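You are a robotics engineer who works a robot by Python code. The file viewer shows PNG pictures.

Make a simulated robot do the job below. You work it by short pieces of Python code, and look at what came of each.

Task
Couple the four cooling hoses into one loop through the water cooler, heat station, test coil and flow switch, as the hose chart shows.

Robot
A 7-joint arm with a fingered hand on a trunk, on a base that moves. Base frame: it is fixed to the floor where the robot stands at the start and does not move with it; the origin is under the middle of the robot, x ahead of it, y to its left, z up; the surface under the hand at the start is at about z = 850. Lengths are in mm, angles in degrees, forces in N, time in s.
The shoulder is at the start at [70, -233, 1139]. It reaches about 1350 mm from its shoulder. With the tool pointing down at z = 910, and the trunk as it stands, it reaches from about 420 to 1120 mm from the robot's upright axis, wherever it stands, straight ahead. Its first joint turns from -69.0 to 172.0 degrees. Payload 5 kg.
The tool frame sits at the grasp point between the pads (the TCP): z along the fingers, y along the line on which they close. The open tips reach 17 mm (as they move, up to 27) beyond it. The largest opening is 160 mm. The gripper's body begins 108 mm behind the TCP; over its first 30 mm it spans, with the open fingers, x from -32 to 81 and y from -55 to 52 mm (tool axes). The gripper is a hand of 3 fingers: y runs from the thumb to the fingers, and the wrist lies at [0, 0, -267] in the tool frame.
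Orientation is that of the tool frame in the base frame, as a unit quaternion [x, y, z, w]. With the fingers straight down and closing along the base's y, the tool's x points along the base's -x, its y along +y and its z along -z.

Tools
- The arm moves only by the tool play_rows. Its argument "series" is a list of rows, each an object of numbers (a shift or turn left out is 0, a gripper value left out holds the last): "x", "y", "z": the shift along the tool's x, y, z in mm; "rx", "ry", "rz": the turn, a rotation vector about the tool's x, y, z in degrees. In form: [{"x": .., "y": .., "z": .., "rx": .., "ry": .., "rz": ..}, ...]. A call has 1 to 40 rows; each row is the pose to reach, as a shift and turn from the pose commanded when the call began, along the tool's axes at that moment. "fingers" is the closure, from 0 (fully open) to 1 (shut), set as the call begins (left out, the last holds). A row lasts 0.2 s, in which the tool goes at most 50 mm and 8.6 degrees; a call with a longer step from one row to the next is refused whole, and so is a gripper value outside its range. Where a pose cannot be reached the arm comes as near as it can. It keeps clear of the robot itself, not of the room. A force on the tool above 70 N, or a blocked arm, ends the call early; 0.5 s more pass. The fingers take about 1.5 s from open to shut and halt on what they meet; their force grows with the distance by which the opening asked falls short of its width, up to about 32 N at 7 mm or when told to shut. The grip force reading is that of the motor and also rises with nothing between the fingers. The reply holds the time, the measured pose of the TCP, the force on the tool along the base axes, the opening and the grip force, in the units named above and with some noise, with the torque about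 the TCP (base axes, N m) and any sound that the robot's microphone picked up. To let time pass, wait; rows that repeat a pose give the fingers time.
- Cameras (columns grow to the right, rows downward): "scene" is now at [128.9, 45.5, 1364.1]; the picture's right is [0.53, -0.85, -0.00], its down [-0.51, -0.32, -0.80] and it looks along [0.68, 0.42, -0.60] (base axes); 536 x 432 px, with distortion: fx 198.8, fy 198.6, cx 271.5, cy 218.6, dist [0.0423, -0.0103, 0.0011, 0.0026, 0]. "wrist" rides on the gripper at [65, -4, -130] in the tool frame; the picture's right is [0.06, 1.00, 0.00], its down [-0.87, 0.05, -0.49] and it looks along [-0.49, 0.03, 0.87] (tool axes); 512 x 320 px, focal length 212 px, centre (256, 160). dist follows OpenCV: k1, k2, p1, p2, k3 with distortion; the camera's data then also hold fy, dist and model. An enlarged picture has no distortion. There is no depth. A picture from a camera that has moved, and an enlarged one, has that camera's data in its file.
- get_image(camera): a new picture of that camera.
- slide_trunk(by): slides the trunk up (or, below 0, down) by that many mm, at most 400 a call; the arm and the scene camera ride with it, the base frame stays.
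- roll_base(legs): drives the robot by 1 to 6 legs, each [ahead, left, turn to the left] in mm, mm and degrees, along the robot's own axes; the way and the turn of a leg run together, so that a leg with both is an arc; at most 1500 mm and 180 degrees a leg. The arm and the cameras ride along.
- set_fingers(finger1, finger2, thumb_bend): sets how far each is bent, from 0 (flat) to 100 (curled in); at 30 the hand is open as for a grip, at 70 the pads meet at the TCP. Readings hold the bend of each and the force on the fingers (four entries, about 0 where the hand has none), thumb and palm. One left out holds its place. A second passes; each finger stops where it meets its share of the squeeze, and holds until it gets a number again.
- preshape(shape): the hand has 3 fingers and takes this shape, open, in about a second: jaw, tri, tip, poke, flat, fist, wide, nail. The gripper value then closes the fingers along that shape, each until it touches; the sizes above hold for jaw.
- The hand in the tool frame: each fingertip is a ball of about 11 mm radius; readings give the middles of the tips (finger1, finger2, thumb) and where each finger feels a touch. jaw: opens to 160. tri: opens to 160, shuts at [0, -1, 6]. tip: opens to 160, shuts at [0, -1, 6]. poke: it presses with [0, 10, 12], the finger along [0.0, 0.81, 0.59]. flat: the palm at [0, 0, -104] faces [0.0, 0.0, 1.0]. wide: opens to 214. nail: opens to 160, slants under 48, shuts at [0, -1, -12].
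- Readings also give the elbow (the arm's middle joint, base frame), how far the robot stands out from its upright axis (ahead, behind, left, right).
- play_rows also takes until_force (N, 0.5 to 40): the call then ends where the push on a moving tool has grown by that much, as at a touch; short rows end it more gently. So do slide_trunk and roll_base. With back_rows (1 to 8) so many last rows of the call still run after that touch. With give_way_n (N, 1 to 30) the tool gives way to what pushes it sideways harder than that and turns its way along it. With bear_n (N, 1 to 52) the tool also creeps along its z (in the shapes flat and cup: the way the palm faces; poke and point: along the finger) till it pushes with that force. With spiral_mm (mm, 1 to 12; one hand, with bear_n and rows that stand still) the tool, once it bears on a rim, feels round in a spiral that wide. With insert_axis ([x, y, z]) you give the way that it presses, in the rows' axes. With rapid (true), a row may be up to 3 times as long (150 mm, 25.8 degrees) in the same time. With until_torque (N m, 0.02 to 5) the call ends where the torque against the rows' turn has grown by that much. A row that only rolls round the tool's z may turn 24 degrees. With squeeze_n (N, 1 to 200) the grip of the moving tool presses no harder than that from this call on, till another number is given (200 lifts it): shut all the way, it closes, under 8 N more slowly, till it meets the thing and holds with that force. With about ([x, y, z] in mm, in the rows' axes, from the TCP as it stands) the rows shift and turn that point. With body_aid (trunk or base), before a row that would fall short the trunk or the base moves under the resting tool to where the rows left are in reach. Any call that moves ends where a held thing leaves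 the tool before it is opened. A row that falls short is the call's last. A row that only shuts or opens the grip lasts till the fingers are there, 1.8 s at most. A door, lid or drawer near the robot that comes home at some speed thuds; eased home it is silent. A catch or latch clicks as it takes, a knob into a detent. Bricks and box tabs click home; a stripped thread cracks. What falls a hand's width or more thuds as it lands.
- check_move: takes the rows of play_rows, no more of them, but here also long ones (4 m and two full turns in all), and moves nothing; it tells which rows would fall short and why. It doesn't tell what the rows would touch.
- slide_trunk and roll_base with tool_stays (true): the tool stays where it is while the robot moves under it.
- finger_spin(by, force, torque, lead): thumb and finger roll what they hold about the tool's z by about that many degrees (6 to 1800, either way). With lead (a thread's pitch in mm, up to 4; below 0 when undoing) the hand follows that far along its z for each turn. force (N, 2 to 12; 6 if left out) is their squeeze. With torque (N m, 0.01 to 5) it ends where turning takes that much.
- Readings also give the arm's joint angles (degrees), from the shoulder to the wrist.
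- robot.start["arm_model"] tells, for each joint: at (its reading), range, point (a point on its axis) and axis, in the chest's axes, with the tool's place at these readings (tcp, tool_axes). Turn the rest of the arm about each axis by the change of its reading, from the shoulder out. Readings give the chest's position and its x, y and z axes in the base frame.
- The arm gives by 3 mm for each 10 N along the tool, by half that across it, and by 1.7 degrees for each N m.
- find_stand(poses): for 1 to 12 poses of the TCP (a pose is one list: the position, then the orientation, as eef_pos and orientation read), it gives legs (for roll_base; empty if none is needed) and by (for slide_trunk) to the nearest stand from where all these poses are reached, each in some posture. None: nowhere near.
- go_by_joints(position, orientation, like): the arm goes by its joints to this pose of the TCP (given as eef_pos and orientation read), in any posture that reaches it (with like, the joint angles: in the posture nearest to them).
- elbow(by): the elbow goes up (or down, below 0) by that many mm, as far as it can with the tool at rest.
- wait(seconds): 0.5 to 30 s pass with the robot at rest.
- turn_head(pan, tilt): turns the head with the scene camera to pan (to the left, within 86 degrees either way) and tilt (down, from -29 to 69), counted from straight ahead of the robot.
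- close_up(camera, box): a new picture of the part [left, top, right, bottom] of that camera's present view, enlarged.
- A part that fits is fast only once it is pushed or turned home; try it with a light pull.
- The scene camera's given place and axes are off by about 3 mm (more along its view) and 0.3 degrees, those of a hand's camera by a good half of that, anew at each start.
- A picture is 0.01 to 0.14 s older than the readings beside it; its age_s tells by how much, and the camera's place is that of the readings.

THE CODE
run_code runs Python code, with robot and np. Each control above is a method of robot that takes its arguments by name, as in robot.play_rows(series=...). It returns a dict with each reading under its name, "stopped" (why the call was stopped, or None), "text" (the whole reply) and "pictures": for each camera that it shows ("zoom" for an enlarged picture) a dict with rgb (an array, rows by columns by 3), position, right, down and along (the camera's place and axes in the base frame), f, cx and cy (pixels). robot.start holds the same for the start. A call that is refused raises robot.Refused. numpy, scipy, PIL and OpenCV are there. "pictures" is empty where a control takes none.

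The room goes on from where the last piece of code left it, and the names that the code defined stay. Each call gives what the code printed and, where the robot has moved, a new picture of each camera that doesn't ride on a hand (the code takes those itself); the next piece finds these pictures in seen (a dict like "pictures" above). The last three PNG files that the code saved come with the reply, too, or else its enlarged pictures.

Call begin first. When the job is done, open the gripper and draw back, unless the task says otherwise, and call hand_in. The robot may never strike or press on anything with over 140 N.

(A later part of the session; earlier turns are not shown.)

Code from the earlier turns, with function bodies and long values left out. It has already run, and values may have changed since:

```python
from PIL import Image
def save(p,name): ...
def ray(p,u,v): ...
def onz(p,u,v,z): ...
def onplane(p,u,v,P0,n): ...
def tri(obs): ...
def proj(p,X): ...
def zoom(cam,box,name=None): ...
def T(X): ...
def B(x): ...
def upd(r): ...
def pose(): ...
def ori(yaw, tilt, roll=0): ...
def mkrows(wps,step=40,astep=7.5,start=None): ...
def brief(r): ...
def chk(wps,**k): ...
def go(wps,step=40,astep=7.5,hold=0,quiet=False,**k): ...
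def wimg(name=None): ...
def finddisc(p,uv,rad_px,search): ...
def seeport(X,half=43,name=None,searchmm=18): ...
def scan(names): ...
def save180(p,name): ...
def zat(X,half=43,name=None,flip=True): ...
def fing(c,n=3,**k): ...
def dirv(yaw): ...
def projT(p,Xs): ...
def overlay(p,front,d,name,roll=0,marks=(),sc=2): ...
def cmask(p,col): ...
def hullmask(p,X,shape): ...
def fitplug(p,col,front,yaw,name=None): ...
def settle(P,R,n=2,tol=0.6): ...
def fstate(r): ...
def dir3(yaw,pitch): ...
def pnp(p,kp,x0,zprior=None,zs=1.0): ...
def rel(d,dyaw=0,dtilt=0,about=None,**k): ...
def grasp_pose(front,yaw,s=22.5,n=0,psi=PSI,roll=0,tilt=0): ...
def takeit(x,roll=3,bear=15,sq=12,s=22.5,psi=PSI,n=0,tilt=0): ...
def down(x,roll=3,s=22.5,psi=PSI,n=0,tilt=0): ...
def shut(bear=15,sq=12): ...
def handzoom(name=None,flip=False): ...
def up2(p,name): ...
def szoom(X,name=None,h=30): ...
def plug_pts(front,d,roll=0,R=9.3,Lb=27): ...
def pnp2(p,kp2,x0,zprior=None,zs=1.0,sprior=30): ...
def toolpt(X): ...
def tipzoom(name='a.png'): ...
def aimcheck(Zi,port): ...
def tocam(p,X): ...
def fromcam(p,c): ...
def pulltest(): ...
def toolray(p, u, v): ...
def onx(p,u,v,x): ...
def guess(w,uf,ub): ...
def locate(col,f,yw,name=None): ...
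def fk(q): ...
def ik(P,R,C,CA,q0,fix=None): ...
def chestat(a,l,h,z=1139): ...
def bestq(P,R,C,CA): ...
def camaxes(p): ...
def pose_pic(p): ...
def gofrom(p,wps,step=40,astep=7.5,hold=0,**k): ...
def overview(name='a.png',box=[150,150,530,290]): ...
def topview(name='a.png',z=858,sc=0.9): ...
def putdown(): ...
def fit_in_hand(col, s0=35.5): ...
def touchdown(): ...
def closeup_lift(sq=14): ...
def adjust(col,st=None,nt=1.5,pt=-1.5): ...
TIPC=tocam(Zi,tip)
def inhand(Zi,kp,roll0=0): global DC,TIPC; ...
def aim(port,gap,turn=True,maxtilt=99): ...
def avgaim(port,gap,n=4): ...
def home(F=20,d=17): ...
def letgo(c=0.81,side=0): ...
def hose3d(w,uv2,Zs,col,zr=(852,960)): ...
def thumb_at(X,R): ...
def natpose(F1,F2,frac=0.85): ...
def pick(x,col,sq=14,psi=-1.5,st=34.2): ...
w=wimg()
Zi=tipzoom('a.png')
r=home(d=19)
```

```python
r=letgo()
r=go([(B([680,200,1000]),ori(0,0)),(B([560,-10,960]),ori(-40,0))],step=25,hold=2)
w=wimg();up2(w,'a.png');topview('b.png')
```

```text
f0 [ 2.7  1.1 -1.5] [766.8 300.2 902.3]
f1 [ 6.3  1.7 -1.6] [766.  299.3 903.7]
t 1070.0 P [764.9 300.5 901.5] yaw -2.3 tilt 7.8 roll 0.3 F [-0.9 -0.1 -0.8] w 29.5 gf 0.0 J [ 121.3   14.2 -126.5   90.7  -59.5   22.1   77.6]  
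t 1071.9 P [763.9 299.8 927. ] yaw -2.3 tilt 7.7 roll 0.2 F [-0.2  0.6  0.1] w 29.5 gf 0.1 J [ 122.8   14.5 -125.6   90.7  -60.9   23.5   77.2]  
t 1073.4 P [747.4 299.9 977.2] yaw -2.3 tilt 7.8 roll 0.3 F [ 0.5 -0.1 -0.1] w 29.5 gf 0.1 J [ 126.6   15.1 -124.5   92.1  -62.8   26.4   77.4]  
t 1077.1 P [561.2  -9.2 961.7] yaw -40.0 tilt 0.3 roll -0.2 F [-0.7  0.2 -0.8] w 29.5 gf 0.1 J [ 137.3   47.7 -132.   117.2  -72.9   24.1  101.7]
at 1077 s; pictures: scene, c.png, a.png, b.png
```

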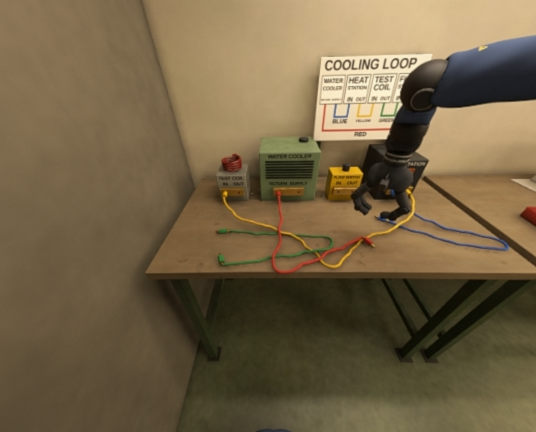

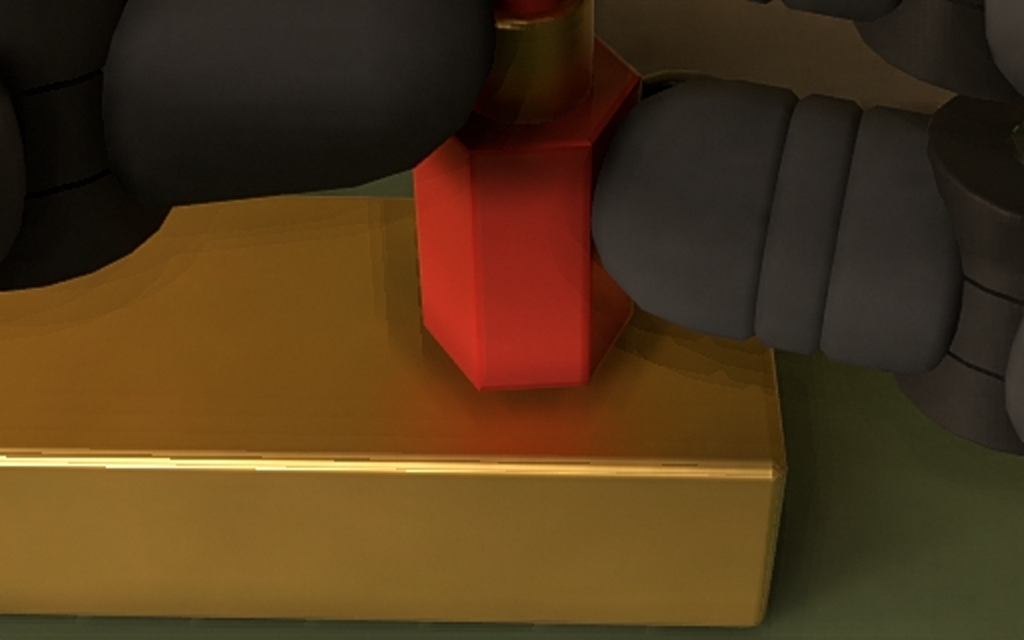

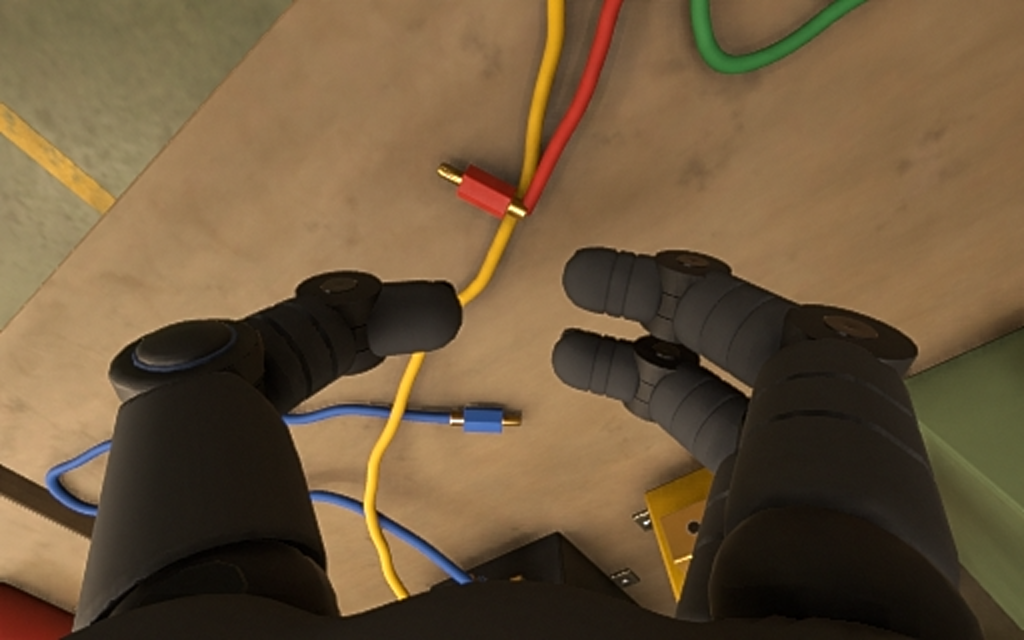

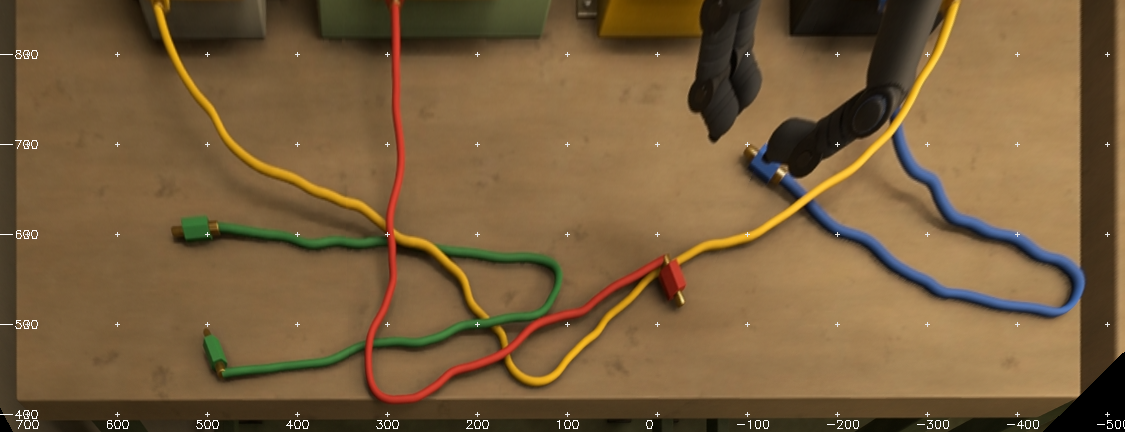

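```python
r=go([(B([520,50,925]),ori(-55,0))],step=15,hold=2)
r=fing(0.875,3,squeeze_n=5)
w=wimg();up2(w,'a.png')
Zs=zoom('scene',[330,222,385,266],'b.png')
```

```text
t 1078.9 P [518.3  47.  925.4] yaw -54.8 tilt 0.1 roll -0.1 F [-1.1 -1.1 -0.1] w 29.5 gf 0.2 J [ 134.    45.9 -129.   124.7  -69.8   20.8  127. ]
at 1080 s; pictures: scene, a.png, b.png
```

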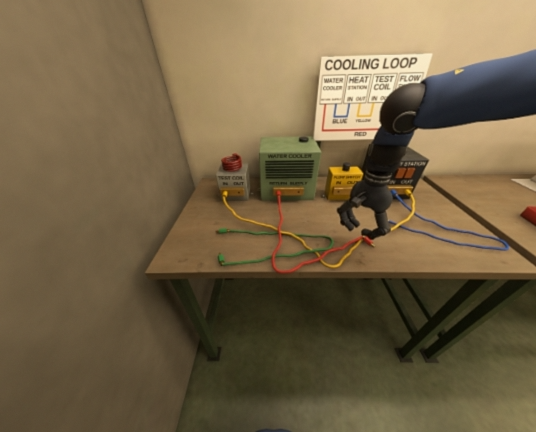

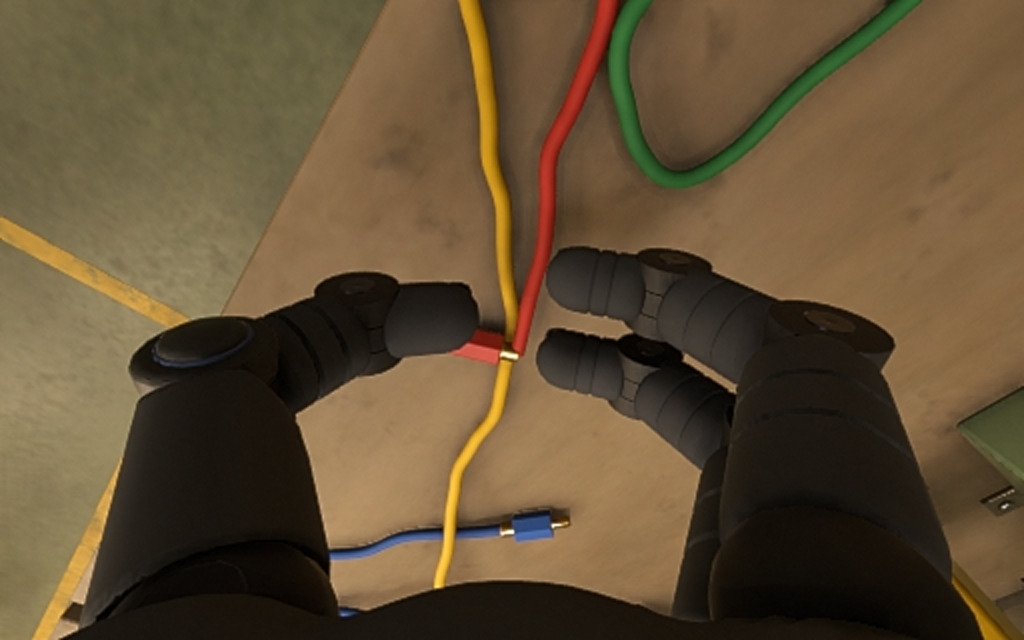

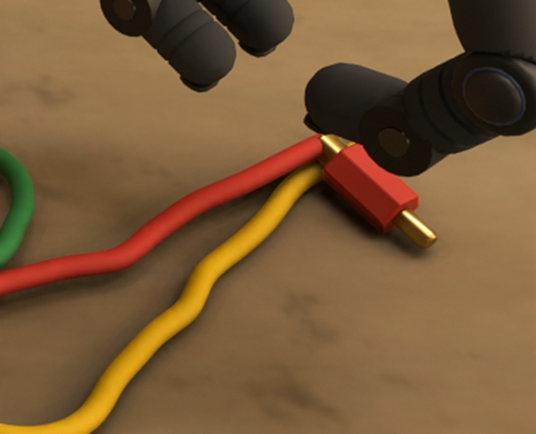

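```python
for uv in [(524,335),(535,290),(544,250),(548,200),(549,160),(575,105)]: print('red',hose3d(w,uv,Zs,'red'))
for uv in [(511,320),(505,260),(502,200),(488,150)]: print('yel',hose3d(w,uv,Zs,'yellow'))
```

```text
red [556.   11.3 867.4]
red [544.5  34.  865. ]
red [533.8  53.1 866.4]
red [519.8  71.9 866.6]
red [509.   84.9 866.9]
red [503.5 107.1 865.5]
yel [546.8  11.9 862.5]
yel [524.   35.6 860.3]
yel [504.8  57.7 859.8]
yel [486.6  71.2 862.3]
at 1080 s; pictures: none, as the robot has not moved
```

```python
r=fing(0.9,3,squeeze_n=5);brief(r)
G=np.array([533.5,54,0])+dirv(35)*1.5
p=wimg()
r=gofrom(p,[(B(G+[0,0,880]),ori(-56,0))],step=8,hold=2,until_force=3)
ims=[handzoom()['rgb']]
r=rel([0,0,-23],step=3,hold=2,until_force=2.5);fstate(r)
ims.append(handzoom()['rgb'])
Image.fromarray(np.hstack(ims)).save('a.png')
```

```text
t 1081.8 P [518.3  47.2 925.4] yaw -54.8 tilt 0.0 roll -0.1 F [ 0.4 -0.5  0.2] w 16.5 gf 0.1 J [ 134.    46.  -129.   124.7  -69.8   20.9  127. ]  
t 1084.4 P [534.1  57.2 877. ] yaw -55.8 tilt 0.1 roll 0.0 F [-0.5  0.6 -0.4] w 17.0 gf 0.0 J [ 128.9   44.6 -129.5  123.3  -67.1   16.2  128.5]  
t 1086.8 P [533.8  55.6 855.6] yaw -56.2 tilt 0.0 roll 0.0 F [-1.  -0.1  3.5] w 16.6 gf 0.2 J [ 125.1   45.8 -126.8  123.1  -68.8   14.   128.3] STOP stopped in row 9: the force on the tool changed by as much as was asked; the commanded pose now lies on the row's line, as far along as the tool got
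tips [[15.4, 18.7, -12.3], [-15.3, 18.7, -11.3], [0.0, -20.4, -13.0]] ff [0.0, 0.0, 0.1, 0.1, 0.1, 0.0] touch None w 16.6 gf 0.2
at 1087 s; pictures: scene, a.png
```

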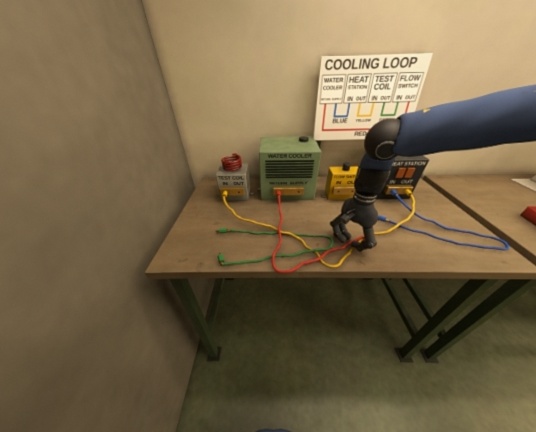

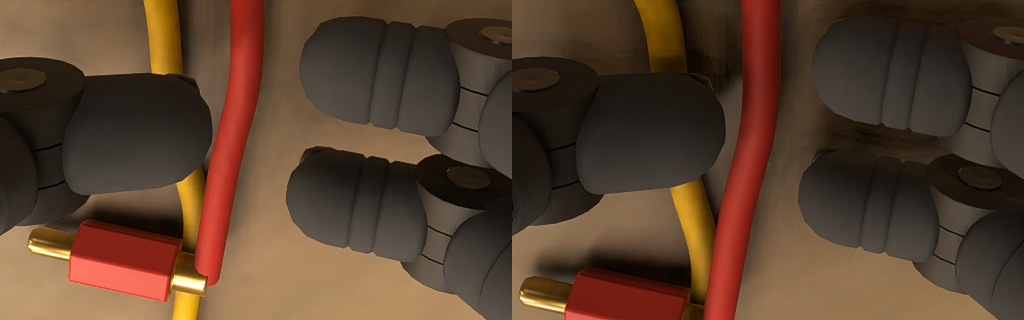

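```python
r=rel([0,0,1.5],step=1,hold=1)
r=upd(robot.play_rows(series=[dict(z=0)]*8,fingers=1.0,squeeze_n=5));fstate(r);brief(r)
ims=[handzoom()['rgb']]
r=rel([0,0,20],step=2.5,hold=1);fstate(r)
ims.append(handzoom()['rgb'])
Image.fromarray(np.hstack(ims)).save('a.png')
Zs=zoom('scene',[320,215,390,271],'b.png')
```

```text
t 1087.5 P [534.4  56.  857.5] yaw -56.2 tilt -0.0 roll 0.1 F [0.4 0.2 2. ] w 16.1 gf 0.0 J [ 125.1   45.9 -126.7  123.2  -68.9   14.1  128.3]  
tips [[14.9, 8.4, -10.0], [-15.2, 8.6, -10.3], [-0.4, -11.8, -10.6]] ff [0.0, 0.1, 0.1, 0.0, 0.0, 0.0] touch None w 0.0 gf 5.2
t 1089.9 P [534.3  56.1 857.3] yaw -56.2 tilt -0.0 roll 0.1 F [0.1 0.5 0.2] w 0.0 gf 5.2 J [ 125.1   45.9 -126.7  123.2  -68.9   14.   128.4]  
t 1091.8 P [535.3  57.5 876.5] yaw -56.2 tilt 0.1 roll 0.1 F [ 0.   0.4 -0.7] w 0.0 gf 4.7 J [ 126.4   46.1 -125.8  123.1  -70.1   15.7  128.2]  
tips [[14.9, 8.4, -10.0], [-15.2, 8.6, -10.3], [-0.2, -11.6, -12.4]] ff [0.0, 0.0, 0.0, 0.0, 0.0, 0.0] touch None w 0.0 gf 4.7
at 1092 s; pictures: scene, a.png, b.png
```

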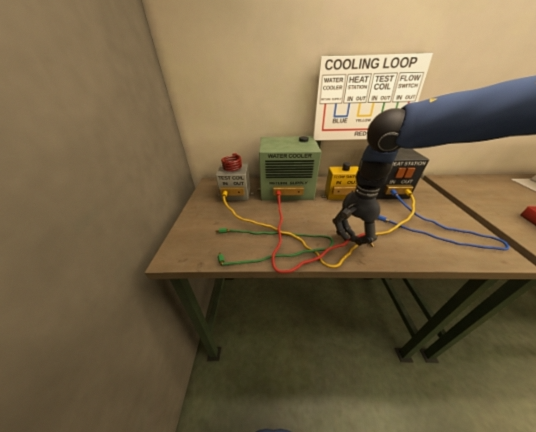

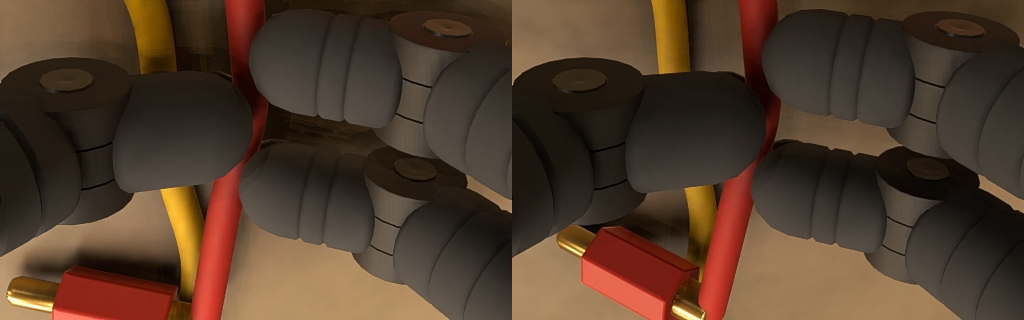

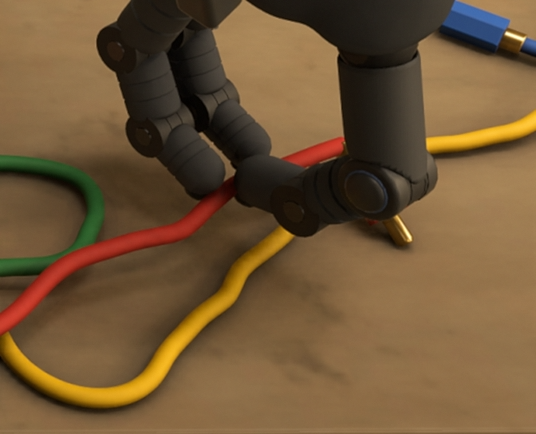

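```python
r=rel([0,0,50],step=5);
r=go([(B([640,62,926]),ori(-40,0))],step=7,astep=2,hold=3)
w=wimg();up2(w,'a.png');szoom(np.array([600,100,880]),'b.png',90)
```

```text
t 1094.1 P [534.6  56.6 926.2] yaw -56.2 tilt 0.1 roll 0.1 F [-0.8 -0.2 -0.3] w 0.0 gf 4.9 J [ 130.1   46.2 -124.1  122.6  -72.8   20.2  127.5]  
t 1098.3 P [640.3  61.6 926.4] yaw -39.8 tilt 0.1 roll 0.0 F [ 0.6 -0.8 -0.4] w 0.0 gf 4.3 J [ 127.3   39.1 -126.8  107.6  -70.8   23.   103.1]
at 1099 s; pictures: scene, a.png, b.png
```

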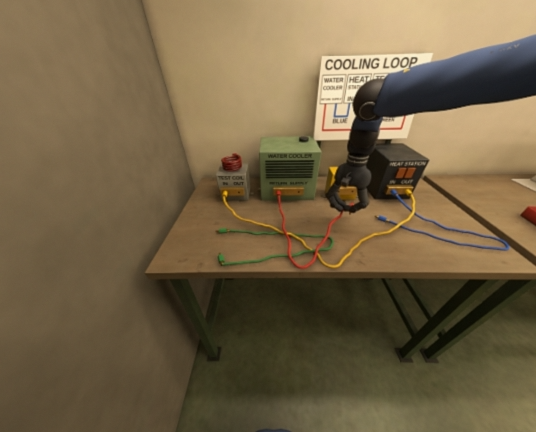

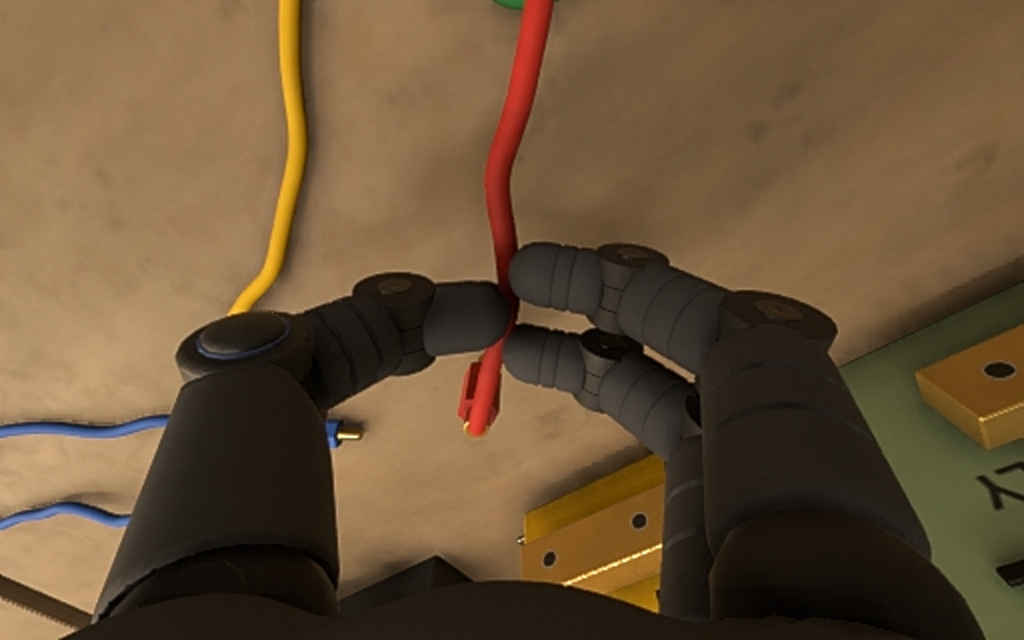

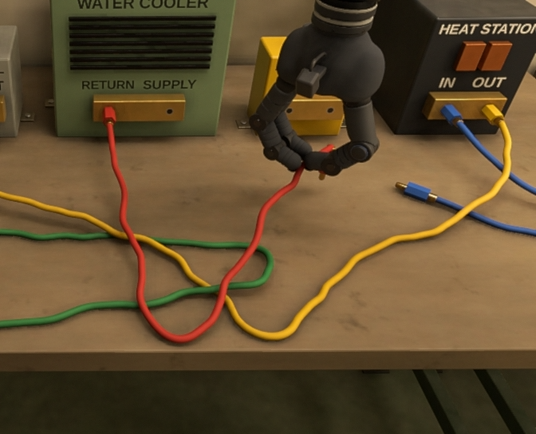

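```python
G=np.array([662,46,0.]);d=dirv(-42)
wps=[(B(G+[0,0,915]),ori(-38,0)),(B(G+[0,0,901]),ori(-38,0))]
r=go(wps,step=5,hold=2,until_force=3)
w=wimg();up2(w,'b.png')
wps=[(B(G-d*b+[0,0,z]),ori(-38,0)) for b,z in [(15,896),(30,889),(45,877),(56,863),(60,856)]]
r=go(wps,step=4,hold=2,until_force=3)
w=wimg();up2(w,'a.png');topview('c.png')
```

```text
t 1103.1 P [661.3  46.7 900.3] yaw -38.2 tilt -0.2 roll -0.0 F [ 0.4 -0.8 -0.5] w 0.0 gf 4.7 J [ 125.4   38.8 -128.5  104.3  -69.2   22.4   98.9]  
t 1108.4 P [616.7  84.9 857.3] yaw -37.8 tilt 0.4 roll -0.1 F [ 1.  -0.4 -0.1] w 0.0 gf 5.0 J [ 122.4   38.6 -126.9  111.8  -66.9   16.9  106.4]
at 1108 s; pictures: scene, b.png, a.png, c.png
```

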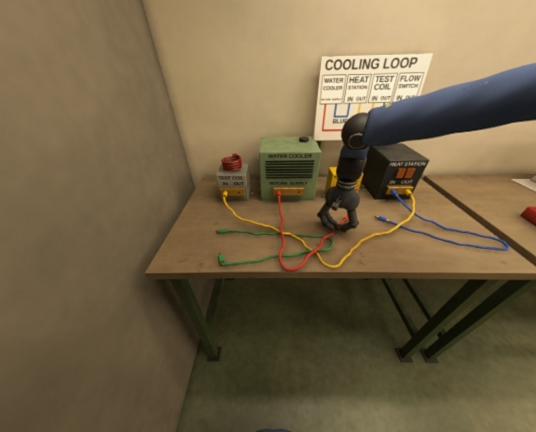

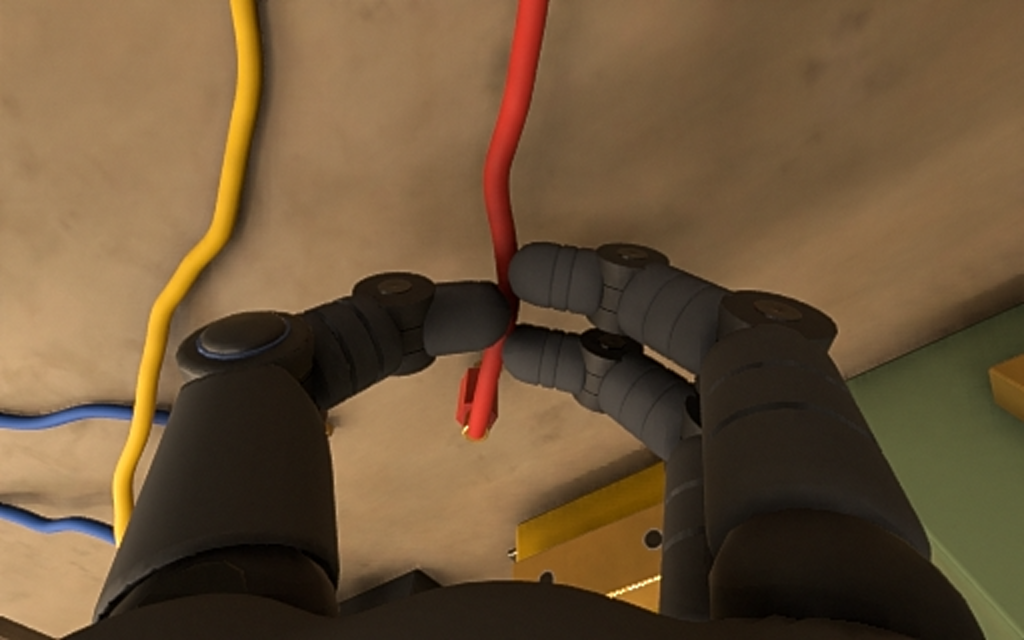

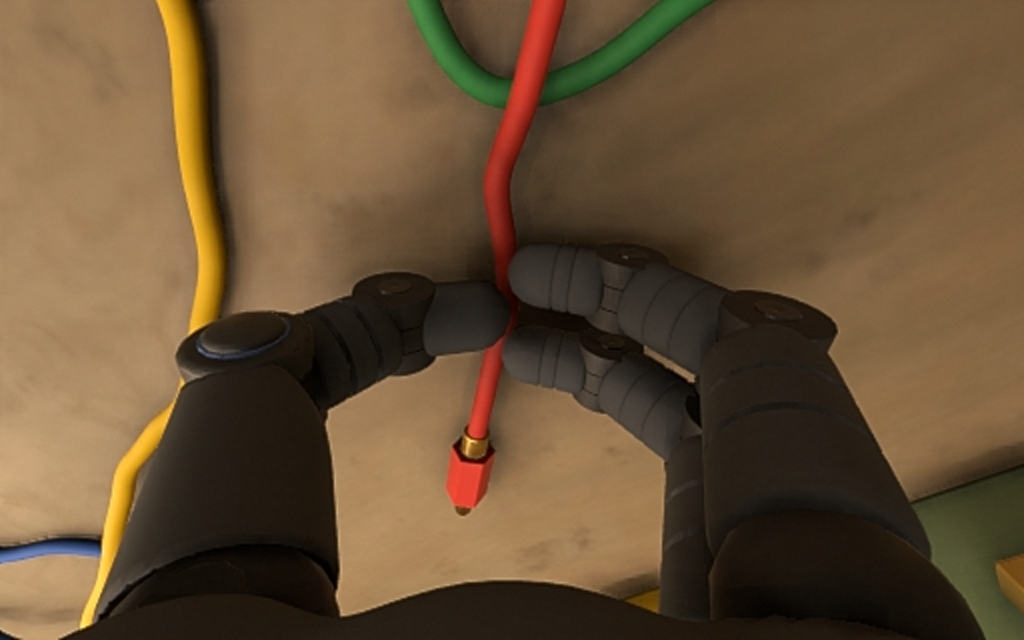

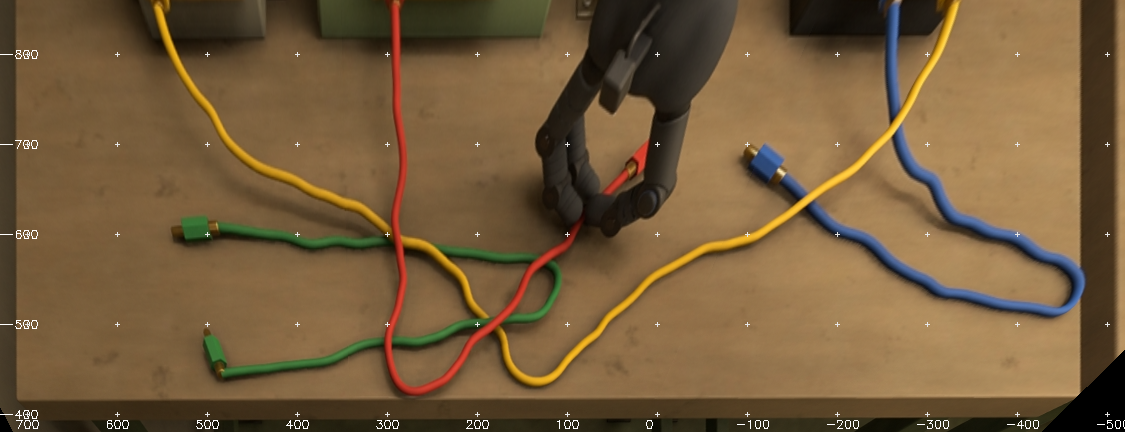

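```python
r=rel([0,0,-3],step=1,until_force=2.5)
r=fing(0.81,6,squeeze_n=5)
r=rel([0,0,40],step=10)
r=go([(B([660,32,922]),ori(-46,0))],step=12,hold=2)
w=wimg();up2(w,'a.png')
```

```text
t 1109.3 P [617.1  85.2 854.2] yaw -37.8 tilt 0.0 roll -0.1 F [-0.2  0.6  0.1] w 0.0 gf 5.6 J [ 122.1   38.6 -126.9  111.7  -66.8   16.8  106.4]  
t 1112.8 P [616.2  85.5 893.6] yaw -37.8 tilt 0.1 roll 0.0 F [ 0.7 -0.4  0.1] w 29.8 gf 0.0 J [ 125.1   38.7 -126.   111.6  -68.8   19.8  106. ]  
t 1114.9 P [661.4  33.4 921.8] yaw -46.1 tilt -0.0 roll 0.2 F [ 0.1  0.6 -0.5] w 29.8 gf 0.1 J [ 126.6   40.  -127.6  103.9  -71.5   23.1  104.8]
at 1115 s; pictures: scene, a.png
```

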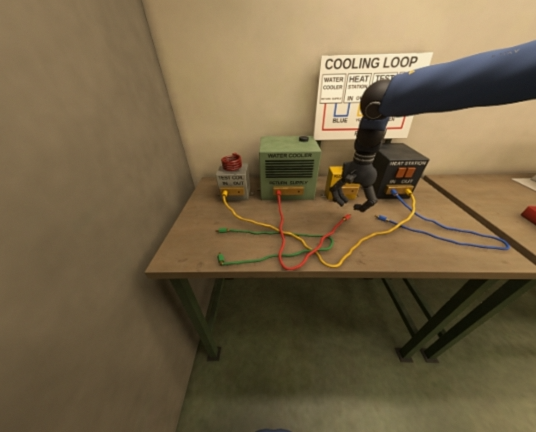

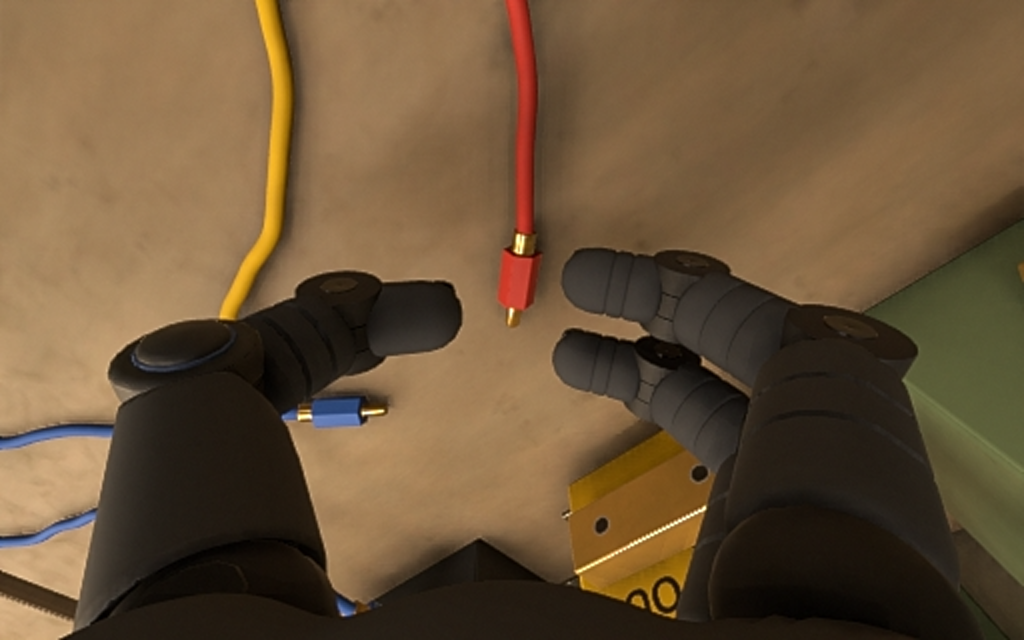

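```python
f,yw=guess(w,(516,306),(522,258));print(f,yw)
x=locate('red',f[:2],yw,'b.png')
r=pick(x,'red',st=34.6)
```

```text
[689.8   9.1 860.3] -48.52825197920486
red [688.   10.3 -48.9]
t 1118.2 P [663.6  38.8 853.5] yaw -50.1 tilt -0.1 roll 0.2 F [-0.4 -0.   0.3] w 29.8 gf 0.2 J [ 121.5   39.9 -128.4  104.4  -67.5   18.4  110.3]  
t 1120.4 P [665.   38.1 848.9] yaw -50.5 tilt -0.1 roll 0.3 F [-0.7 -0.1  4.3] w 30.4 gf 0.1 J [ 120.9   39.9 -128.3  104.2  -67.4   17.9  110.7]  
   > touch: [[14.6, 18.7, -1.1], [-14.8, 18.6, -1.0], [0.4, -27.5, -0.8]]
in hand: s 33.2 n 0.6 psi -1.3
t 1123.8 P [664.7  40.7 848.1] yaw -50.5 tilt -0.1 roll 0.4 F [-0.5 -1.   4.6] w 31.4 gf 0.0 J [ 120.7   39.9 -128.   104.3  -67.5   17.8  110.9]  
   > touch: [[14.9, 19.0, -1.9], [-16.5, 18.9, -1.6], [0.5, -26.0, -2.3]]
in hand: s 35.1 n 1.3 psi -0.8
tips [[14.0, 9.6, -12.3], [-14.9, 16.2, -11.9], [0.5, -18.6, -13.5]] ff [0.4, 5.3, 0.0, 0.0, 6.3, 0.0] touch [[15.3, 8.8, -2.3], [-15.3, 11.1, -5.1], [-0.2, -12.3, -7.2]] w 9.1 gf 4.8
t 1128.3 P [664.2  40.  857.9] yaw -50.7 tilt -0.1 roll 0.3 F [ 0.6 -0.4  0.9] w 5.9 gf 5.0 J [ 121.3   40.  -127.5  104.3  -68.3   18.4  110.8]  
   > touch: [-, [-14.5, 6.0, -6.4], [-1.0, -9.0, -9.9]]
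tips [[15.3, 9.2, -11.9], [-15.1, 14.2, -10.3], [0.0, -17.2, -12.8]] ff [0.0, 2.0, 0.0, 0.0, 4.0, 0.0] touch [None, [-14.5, 6.0, -6.4], [-1.0, -9.0, -9.9]] w 5.9 gf 5.0
tips [[15.1, 8.1, -11.4], [-14.9, 12.6, -12.1], [0.6, -17.4, -13.2]] ff [0.0, 5.7, 0.0, 0.1, 10.1, 0.0] touch [None, [-14.5, 6.2, -8.3], [-2.2, -8.8, -10.6]] w 3.6 gf 13.9
at 1131 s; pictures: scene, b.png, a.png
```

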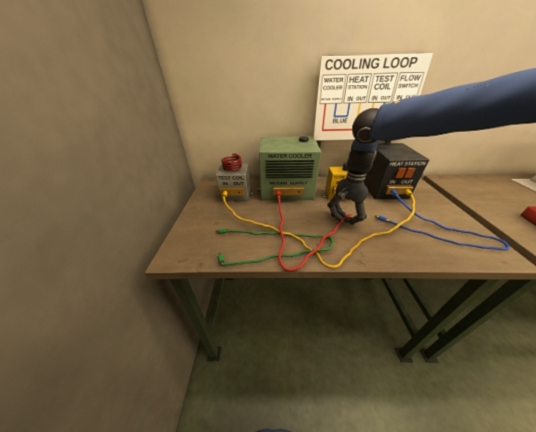

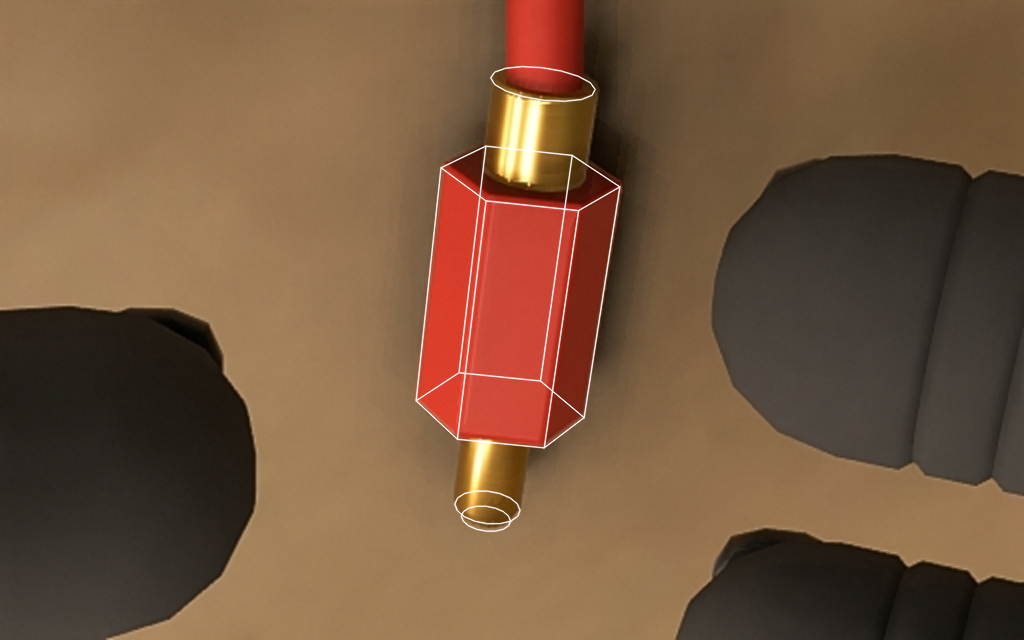

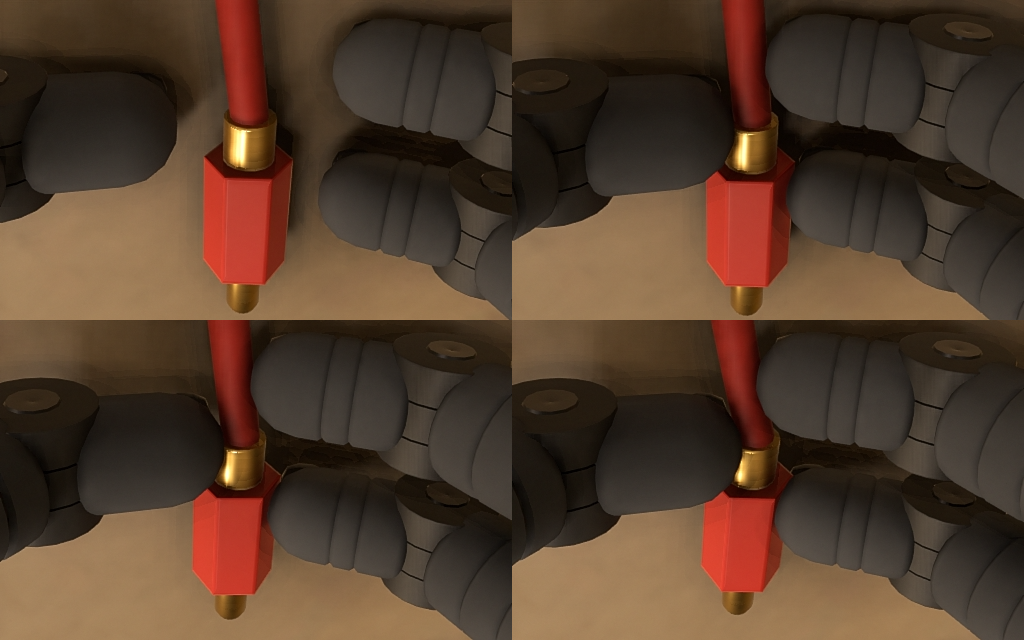

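```python
wps=[(B([675,25,895]),ori(-42,3)),(B([700,-5,905]),ori(-20,2)),(B([718,-28,903]),ori(0,0))]
r=go(wps,step=6,astep=2.5,hold=2,until_force=5);fstate(r)
Zi=tipzoom('a.png');w=wimg();up2(w,'b.png')
```

```text
t 1137.1 P [717.3 -27.6 902. ] yaw 0.3 tilt 0.1 roll 0.1 F [ 1.   0.7 -0.5] w 3.3 gf 14.4 J [ 124.8   39.4 -131.9   94.2  -69.9   24.4   49.1]  
   > touch: [-, [-13.8, 5.5, -7.6], [-2.4, -8.8, -10.4]]
tips [[14.8, 7.8, -10.6], [-14.9, 12.6, -12.1], [0.6, -17.4, -13.2]] ff [0.1, 5.4, 0.0, 0.0, 10.3, 0.0] touch [None, [-13.8, 5.5, -7.6], [-2.4, -8.8, -10.4]] w 3.3 gf 14.4
at 1137 s; pictures: scene, a.png, b.png
```

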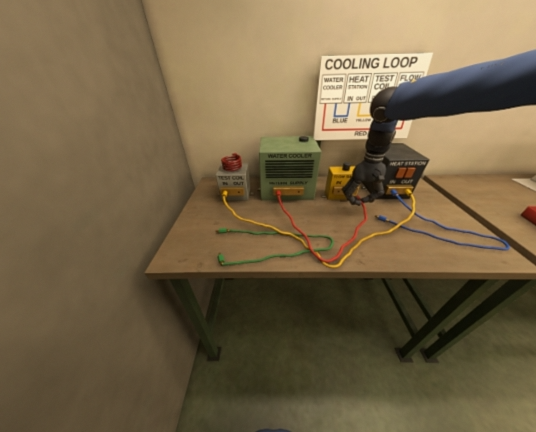

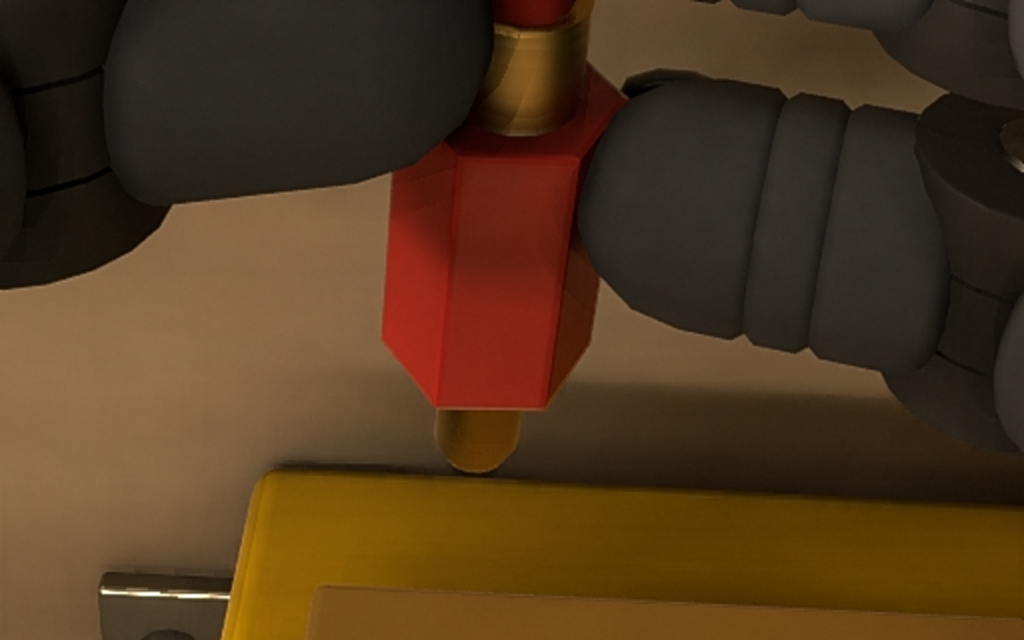

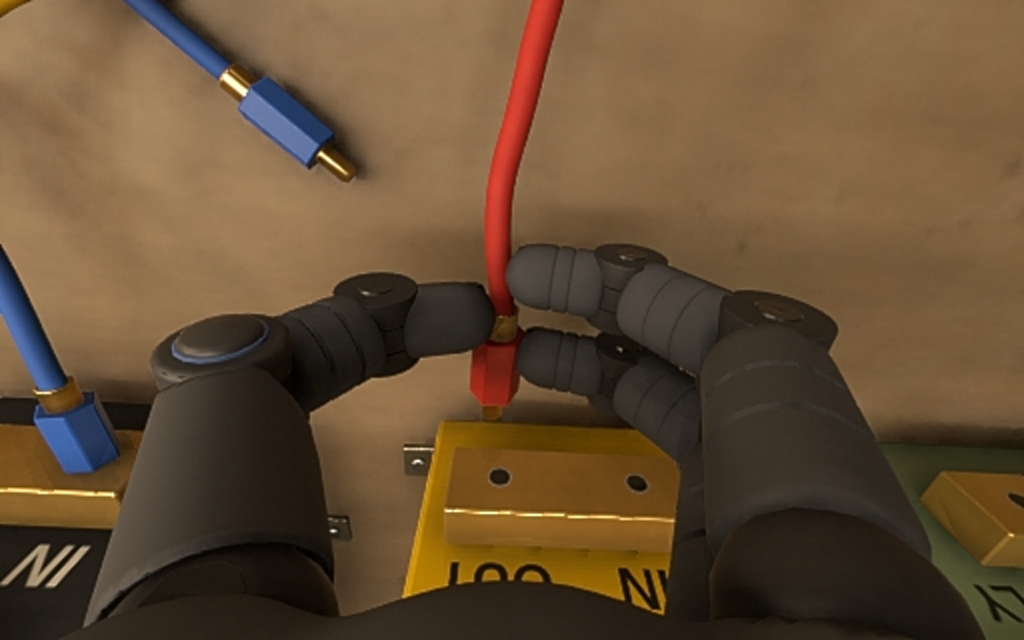

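```python
kp={('b',2):(457,155),('b',1):(579,157),('b',0):(627,98),('f',2):(436,406),('f',1):(546,408),('f',0):(591,337),('f',3):(382,339),('t',4):(474,472)}
xi,tip=inhand(Zi,kp,0)
import shutil;shutil.copy('a.png','c.png')
r=aim('fl_out',9)
r=avgaim('fl_out',3)
Zi=tipzoom('a.png');w=wimg();up2(w,'b.png')
```

```text
[754.3 -31.6 907.8  -1.6  -5.1  -5.4] 0.52 tip [768.2 -32.  906.5] grip dz 6.8
[753.1 -31.6 909.2  -1.6  -5.8  -5.4] 0.75 tip [767.  -32.  907.8] grip dz 8.5
hole [800.2 -27.  909.4] tip [767.8 -32.  907. ] yaw -1.6 pitch -5.3 move [23.4  5.   2.4]
t 1138.8 P [742.4 -22.7 900.1] yaw 1.8 tilt 5.6 roll 0.0 F [ 0.2  0.8 -0.7] w 3.1 gf 13.9 J [ 122.7   41.3 -128.1   94.7  -68.8   18.2   48.5]  
   > touch: [-, [-14.0, 5.4, -7.4], [-2.6, -8.6, -9.8]]
[800.2 -28.4 909.3] [792.1 -29.5 909.1]
[800.2 -28.5 909. ] [792.1 -29.6 908.8]
[800.2 -27.2 909.8] [791.3 -28.5 909.8]
[800.2 -27.7 909.5] [791.4 -28.7 910.1]
mean hole [800.2 -28.  909.4] move [ 5.5  1.1 -0.1]
t 1143.5 P [747.3 -24.  900.6] yaw 1.8 tilt 5.6 roll 0.0 F [ 0.4 -0.   1.2] w 3.1 gf 13.6 J [ 122.3   40.9 -127.8   93.7  -69.    18.3   48. ]  
   > touch: [-, [-14.2, 5.2, -7.6], [-1.8, -8.8, -10.5]]
at 1144 s; pictures: scene, c.png, a.png, b.png
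```

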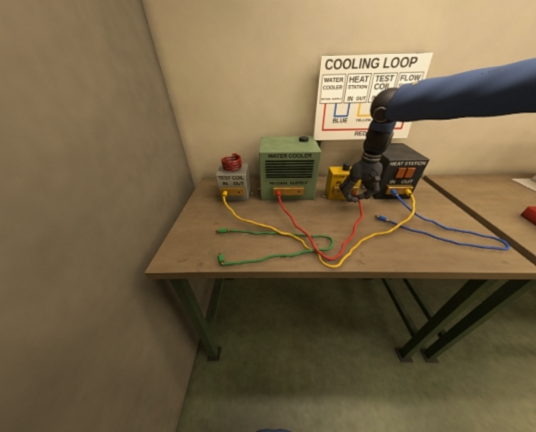

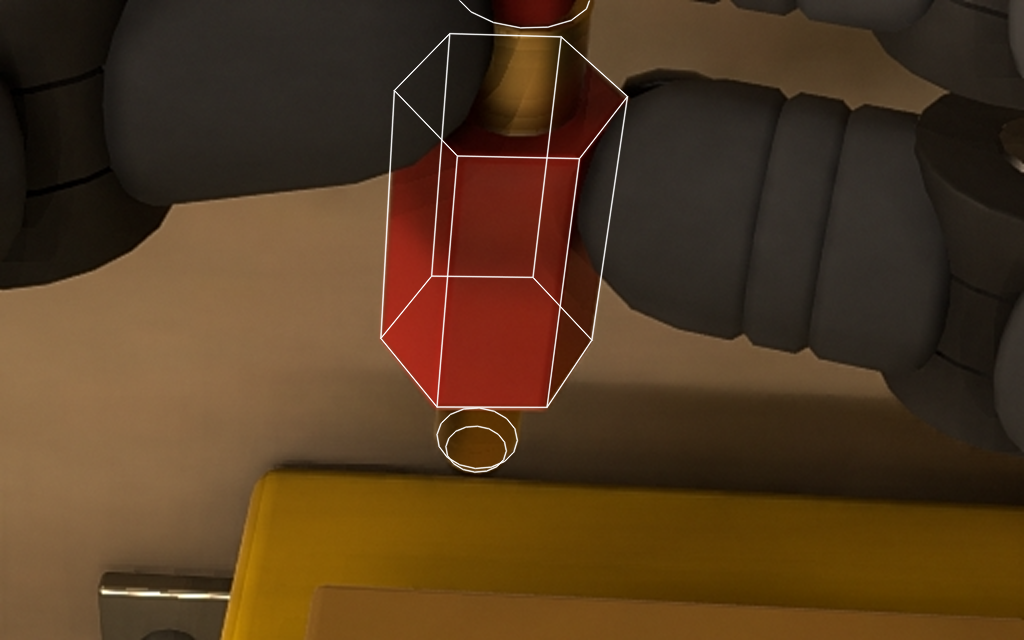

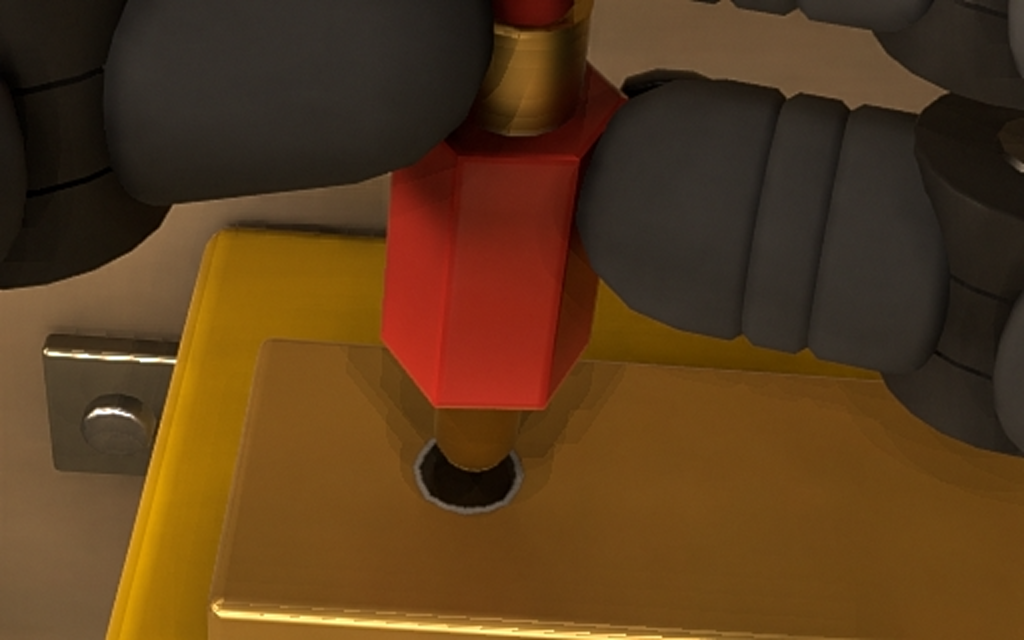

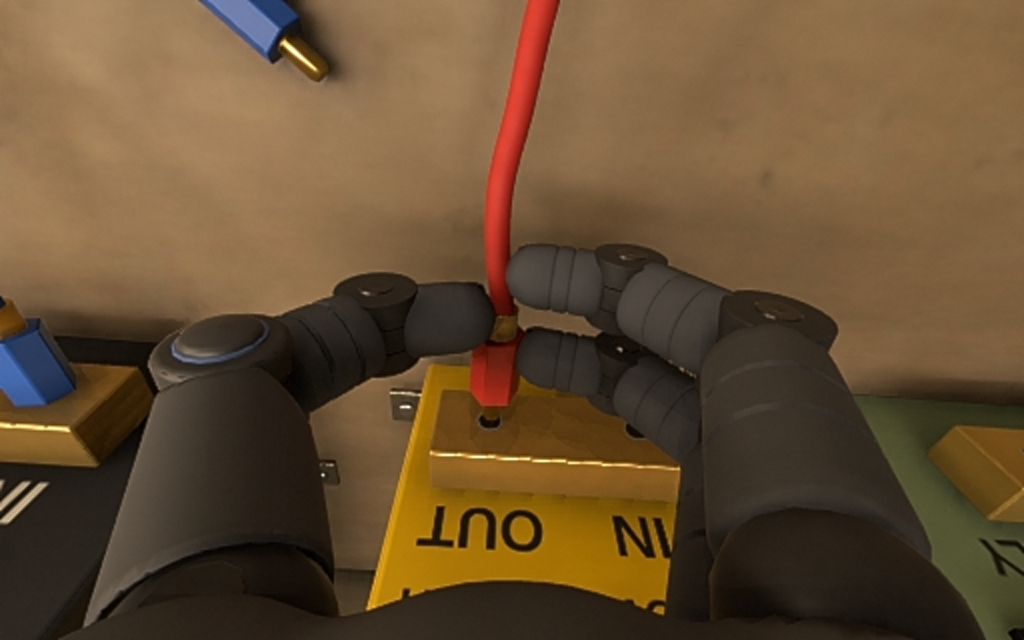

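```python
r=rel([12,-0.3,0],step=0.8,until_force=3,hold=2);fstate(r)
Zi=tipzoom('a.png');print(fromcam(Zi,TIPC))
```

```text
t 1146.0 P [753.6 -23.3 900. ] yaw 1.8 tilt 5.7 roll 0.0 F [-0.1 -0.4 -0.6] w 3.1 gf 14.7 J [ 122.    40.6 -127.7   92.9  -69.    18.5   47.6] STOP stopped in row 10: the force on the tool changed by as much as was asked; the commanded pose now lies on the row's line, as far along as the tool got
   > touch: [-, [-15.2, 5.6, -7.9], [-2.1, -8.7, -10.4]]
tips [[14.8, 7.8, -10.6], [-14.9, 12.6, -12.1], [0.6, -17.4, -13.2]] ff [0.0, 6.0, 0.0, 0.1, 11.1, 0.1] touch [None, [-15.2, 5.6, -7.9], [-2.1, -8.7, -10.4]] w 3.1 gf 14.7
[801.7 -28.7 910. ]
at 1146 s; pictures: scene, a.png
```

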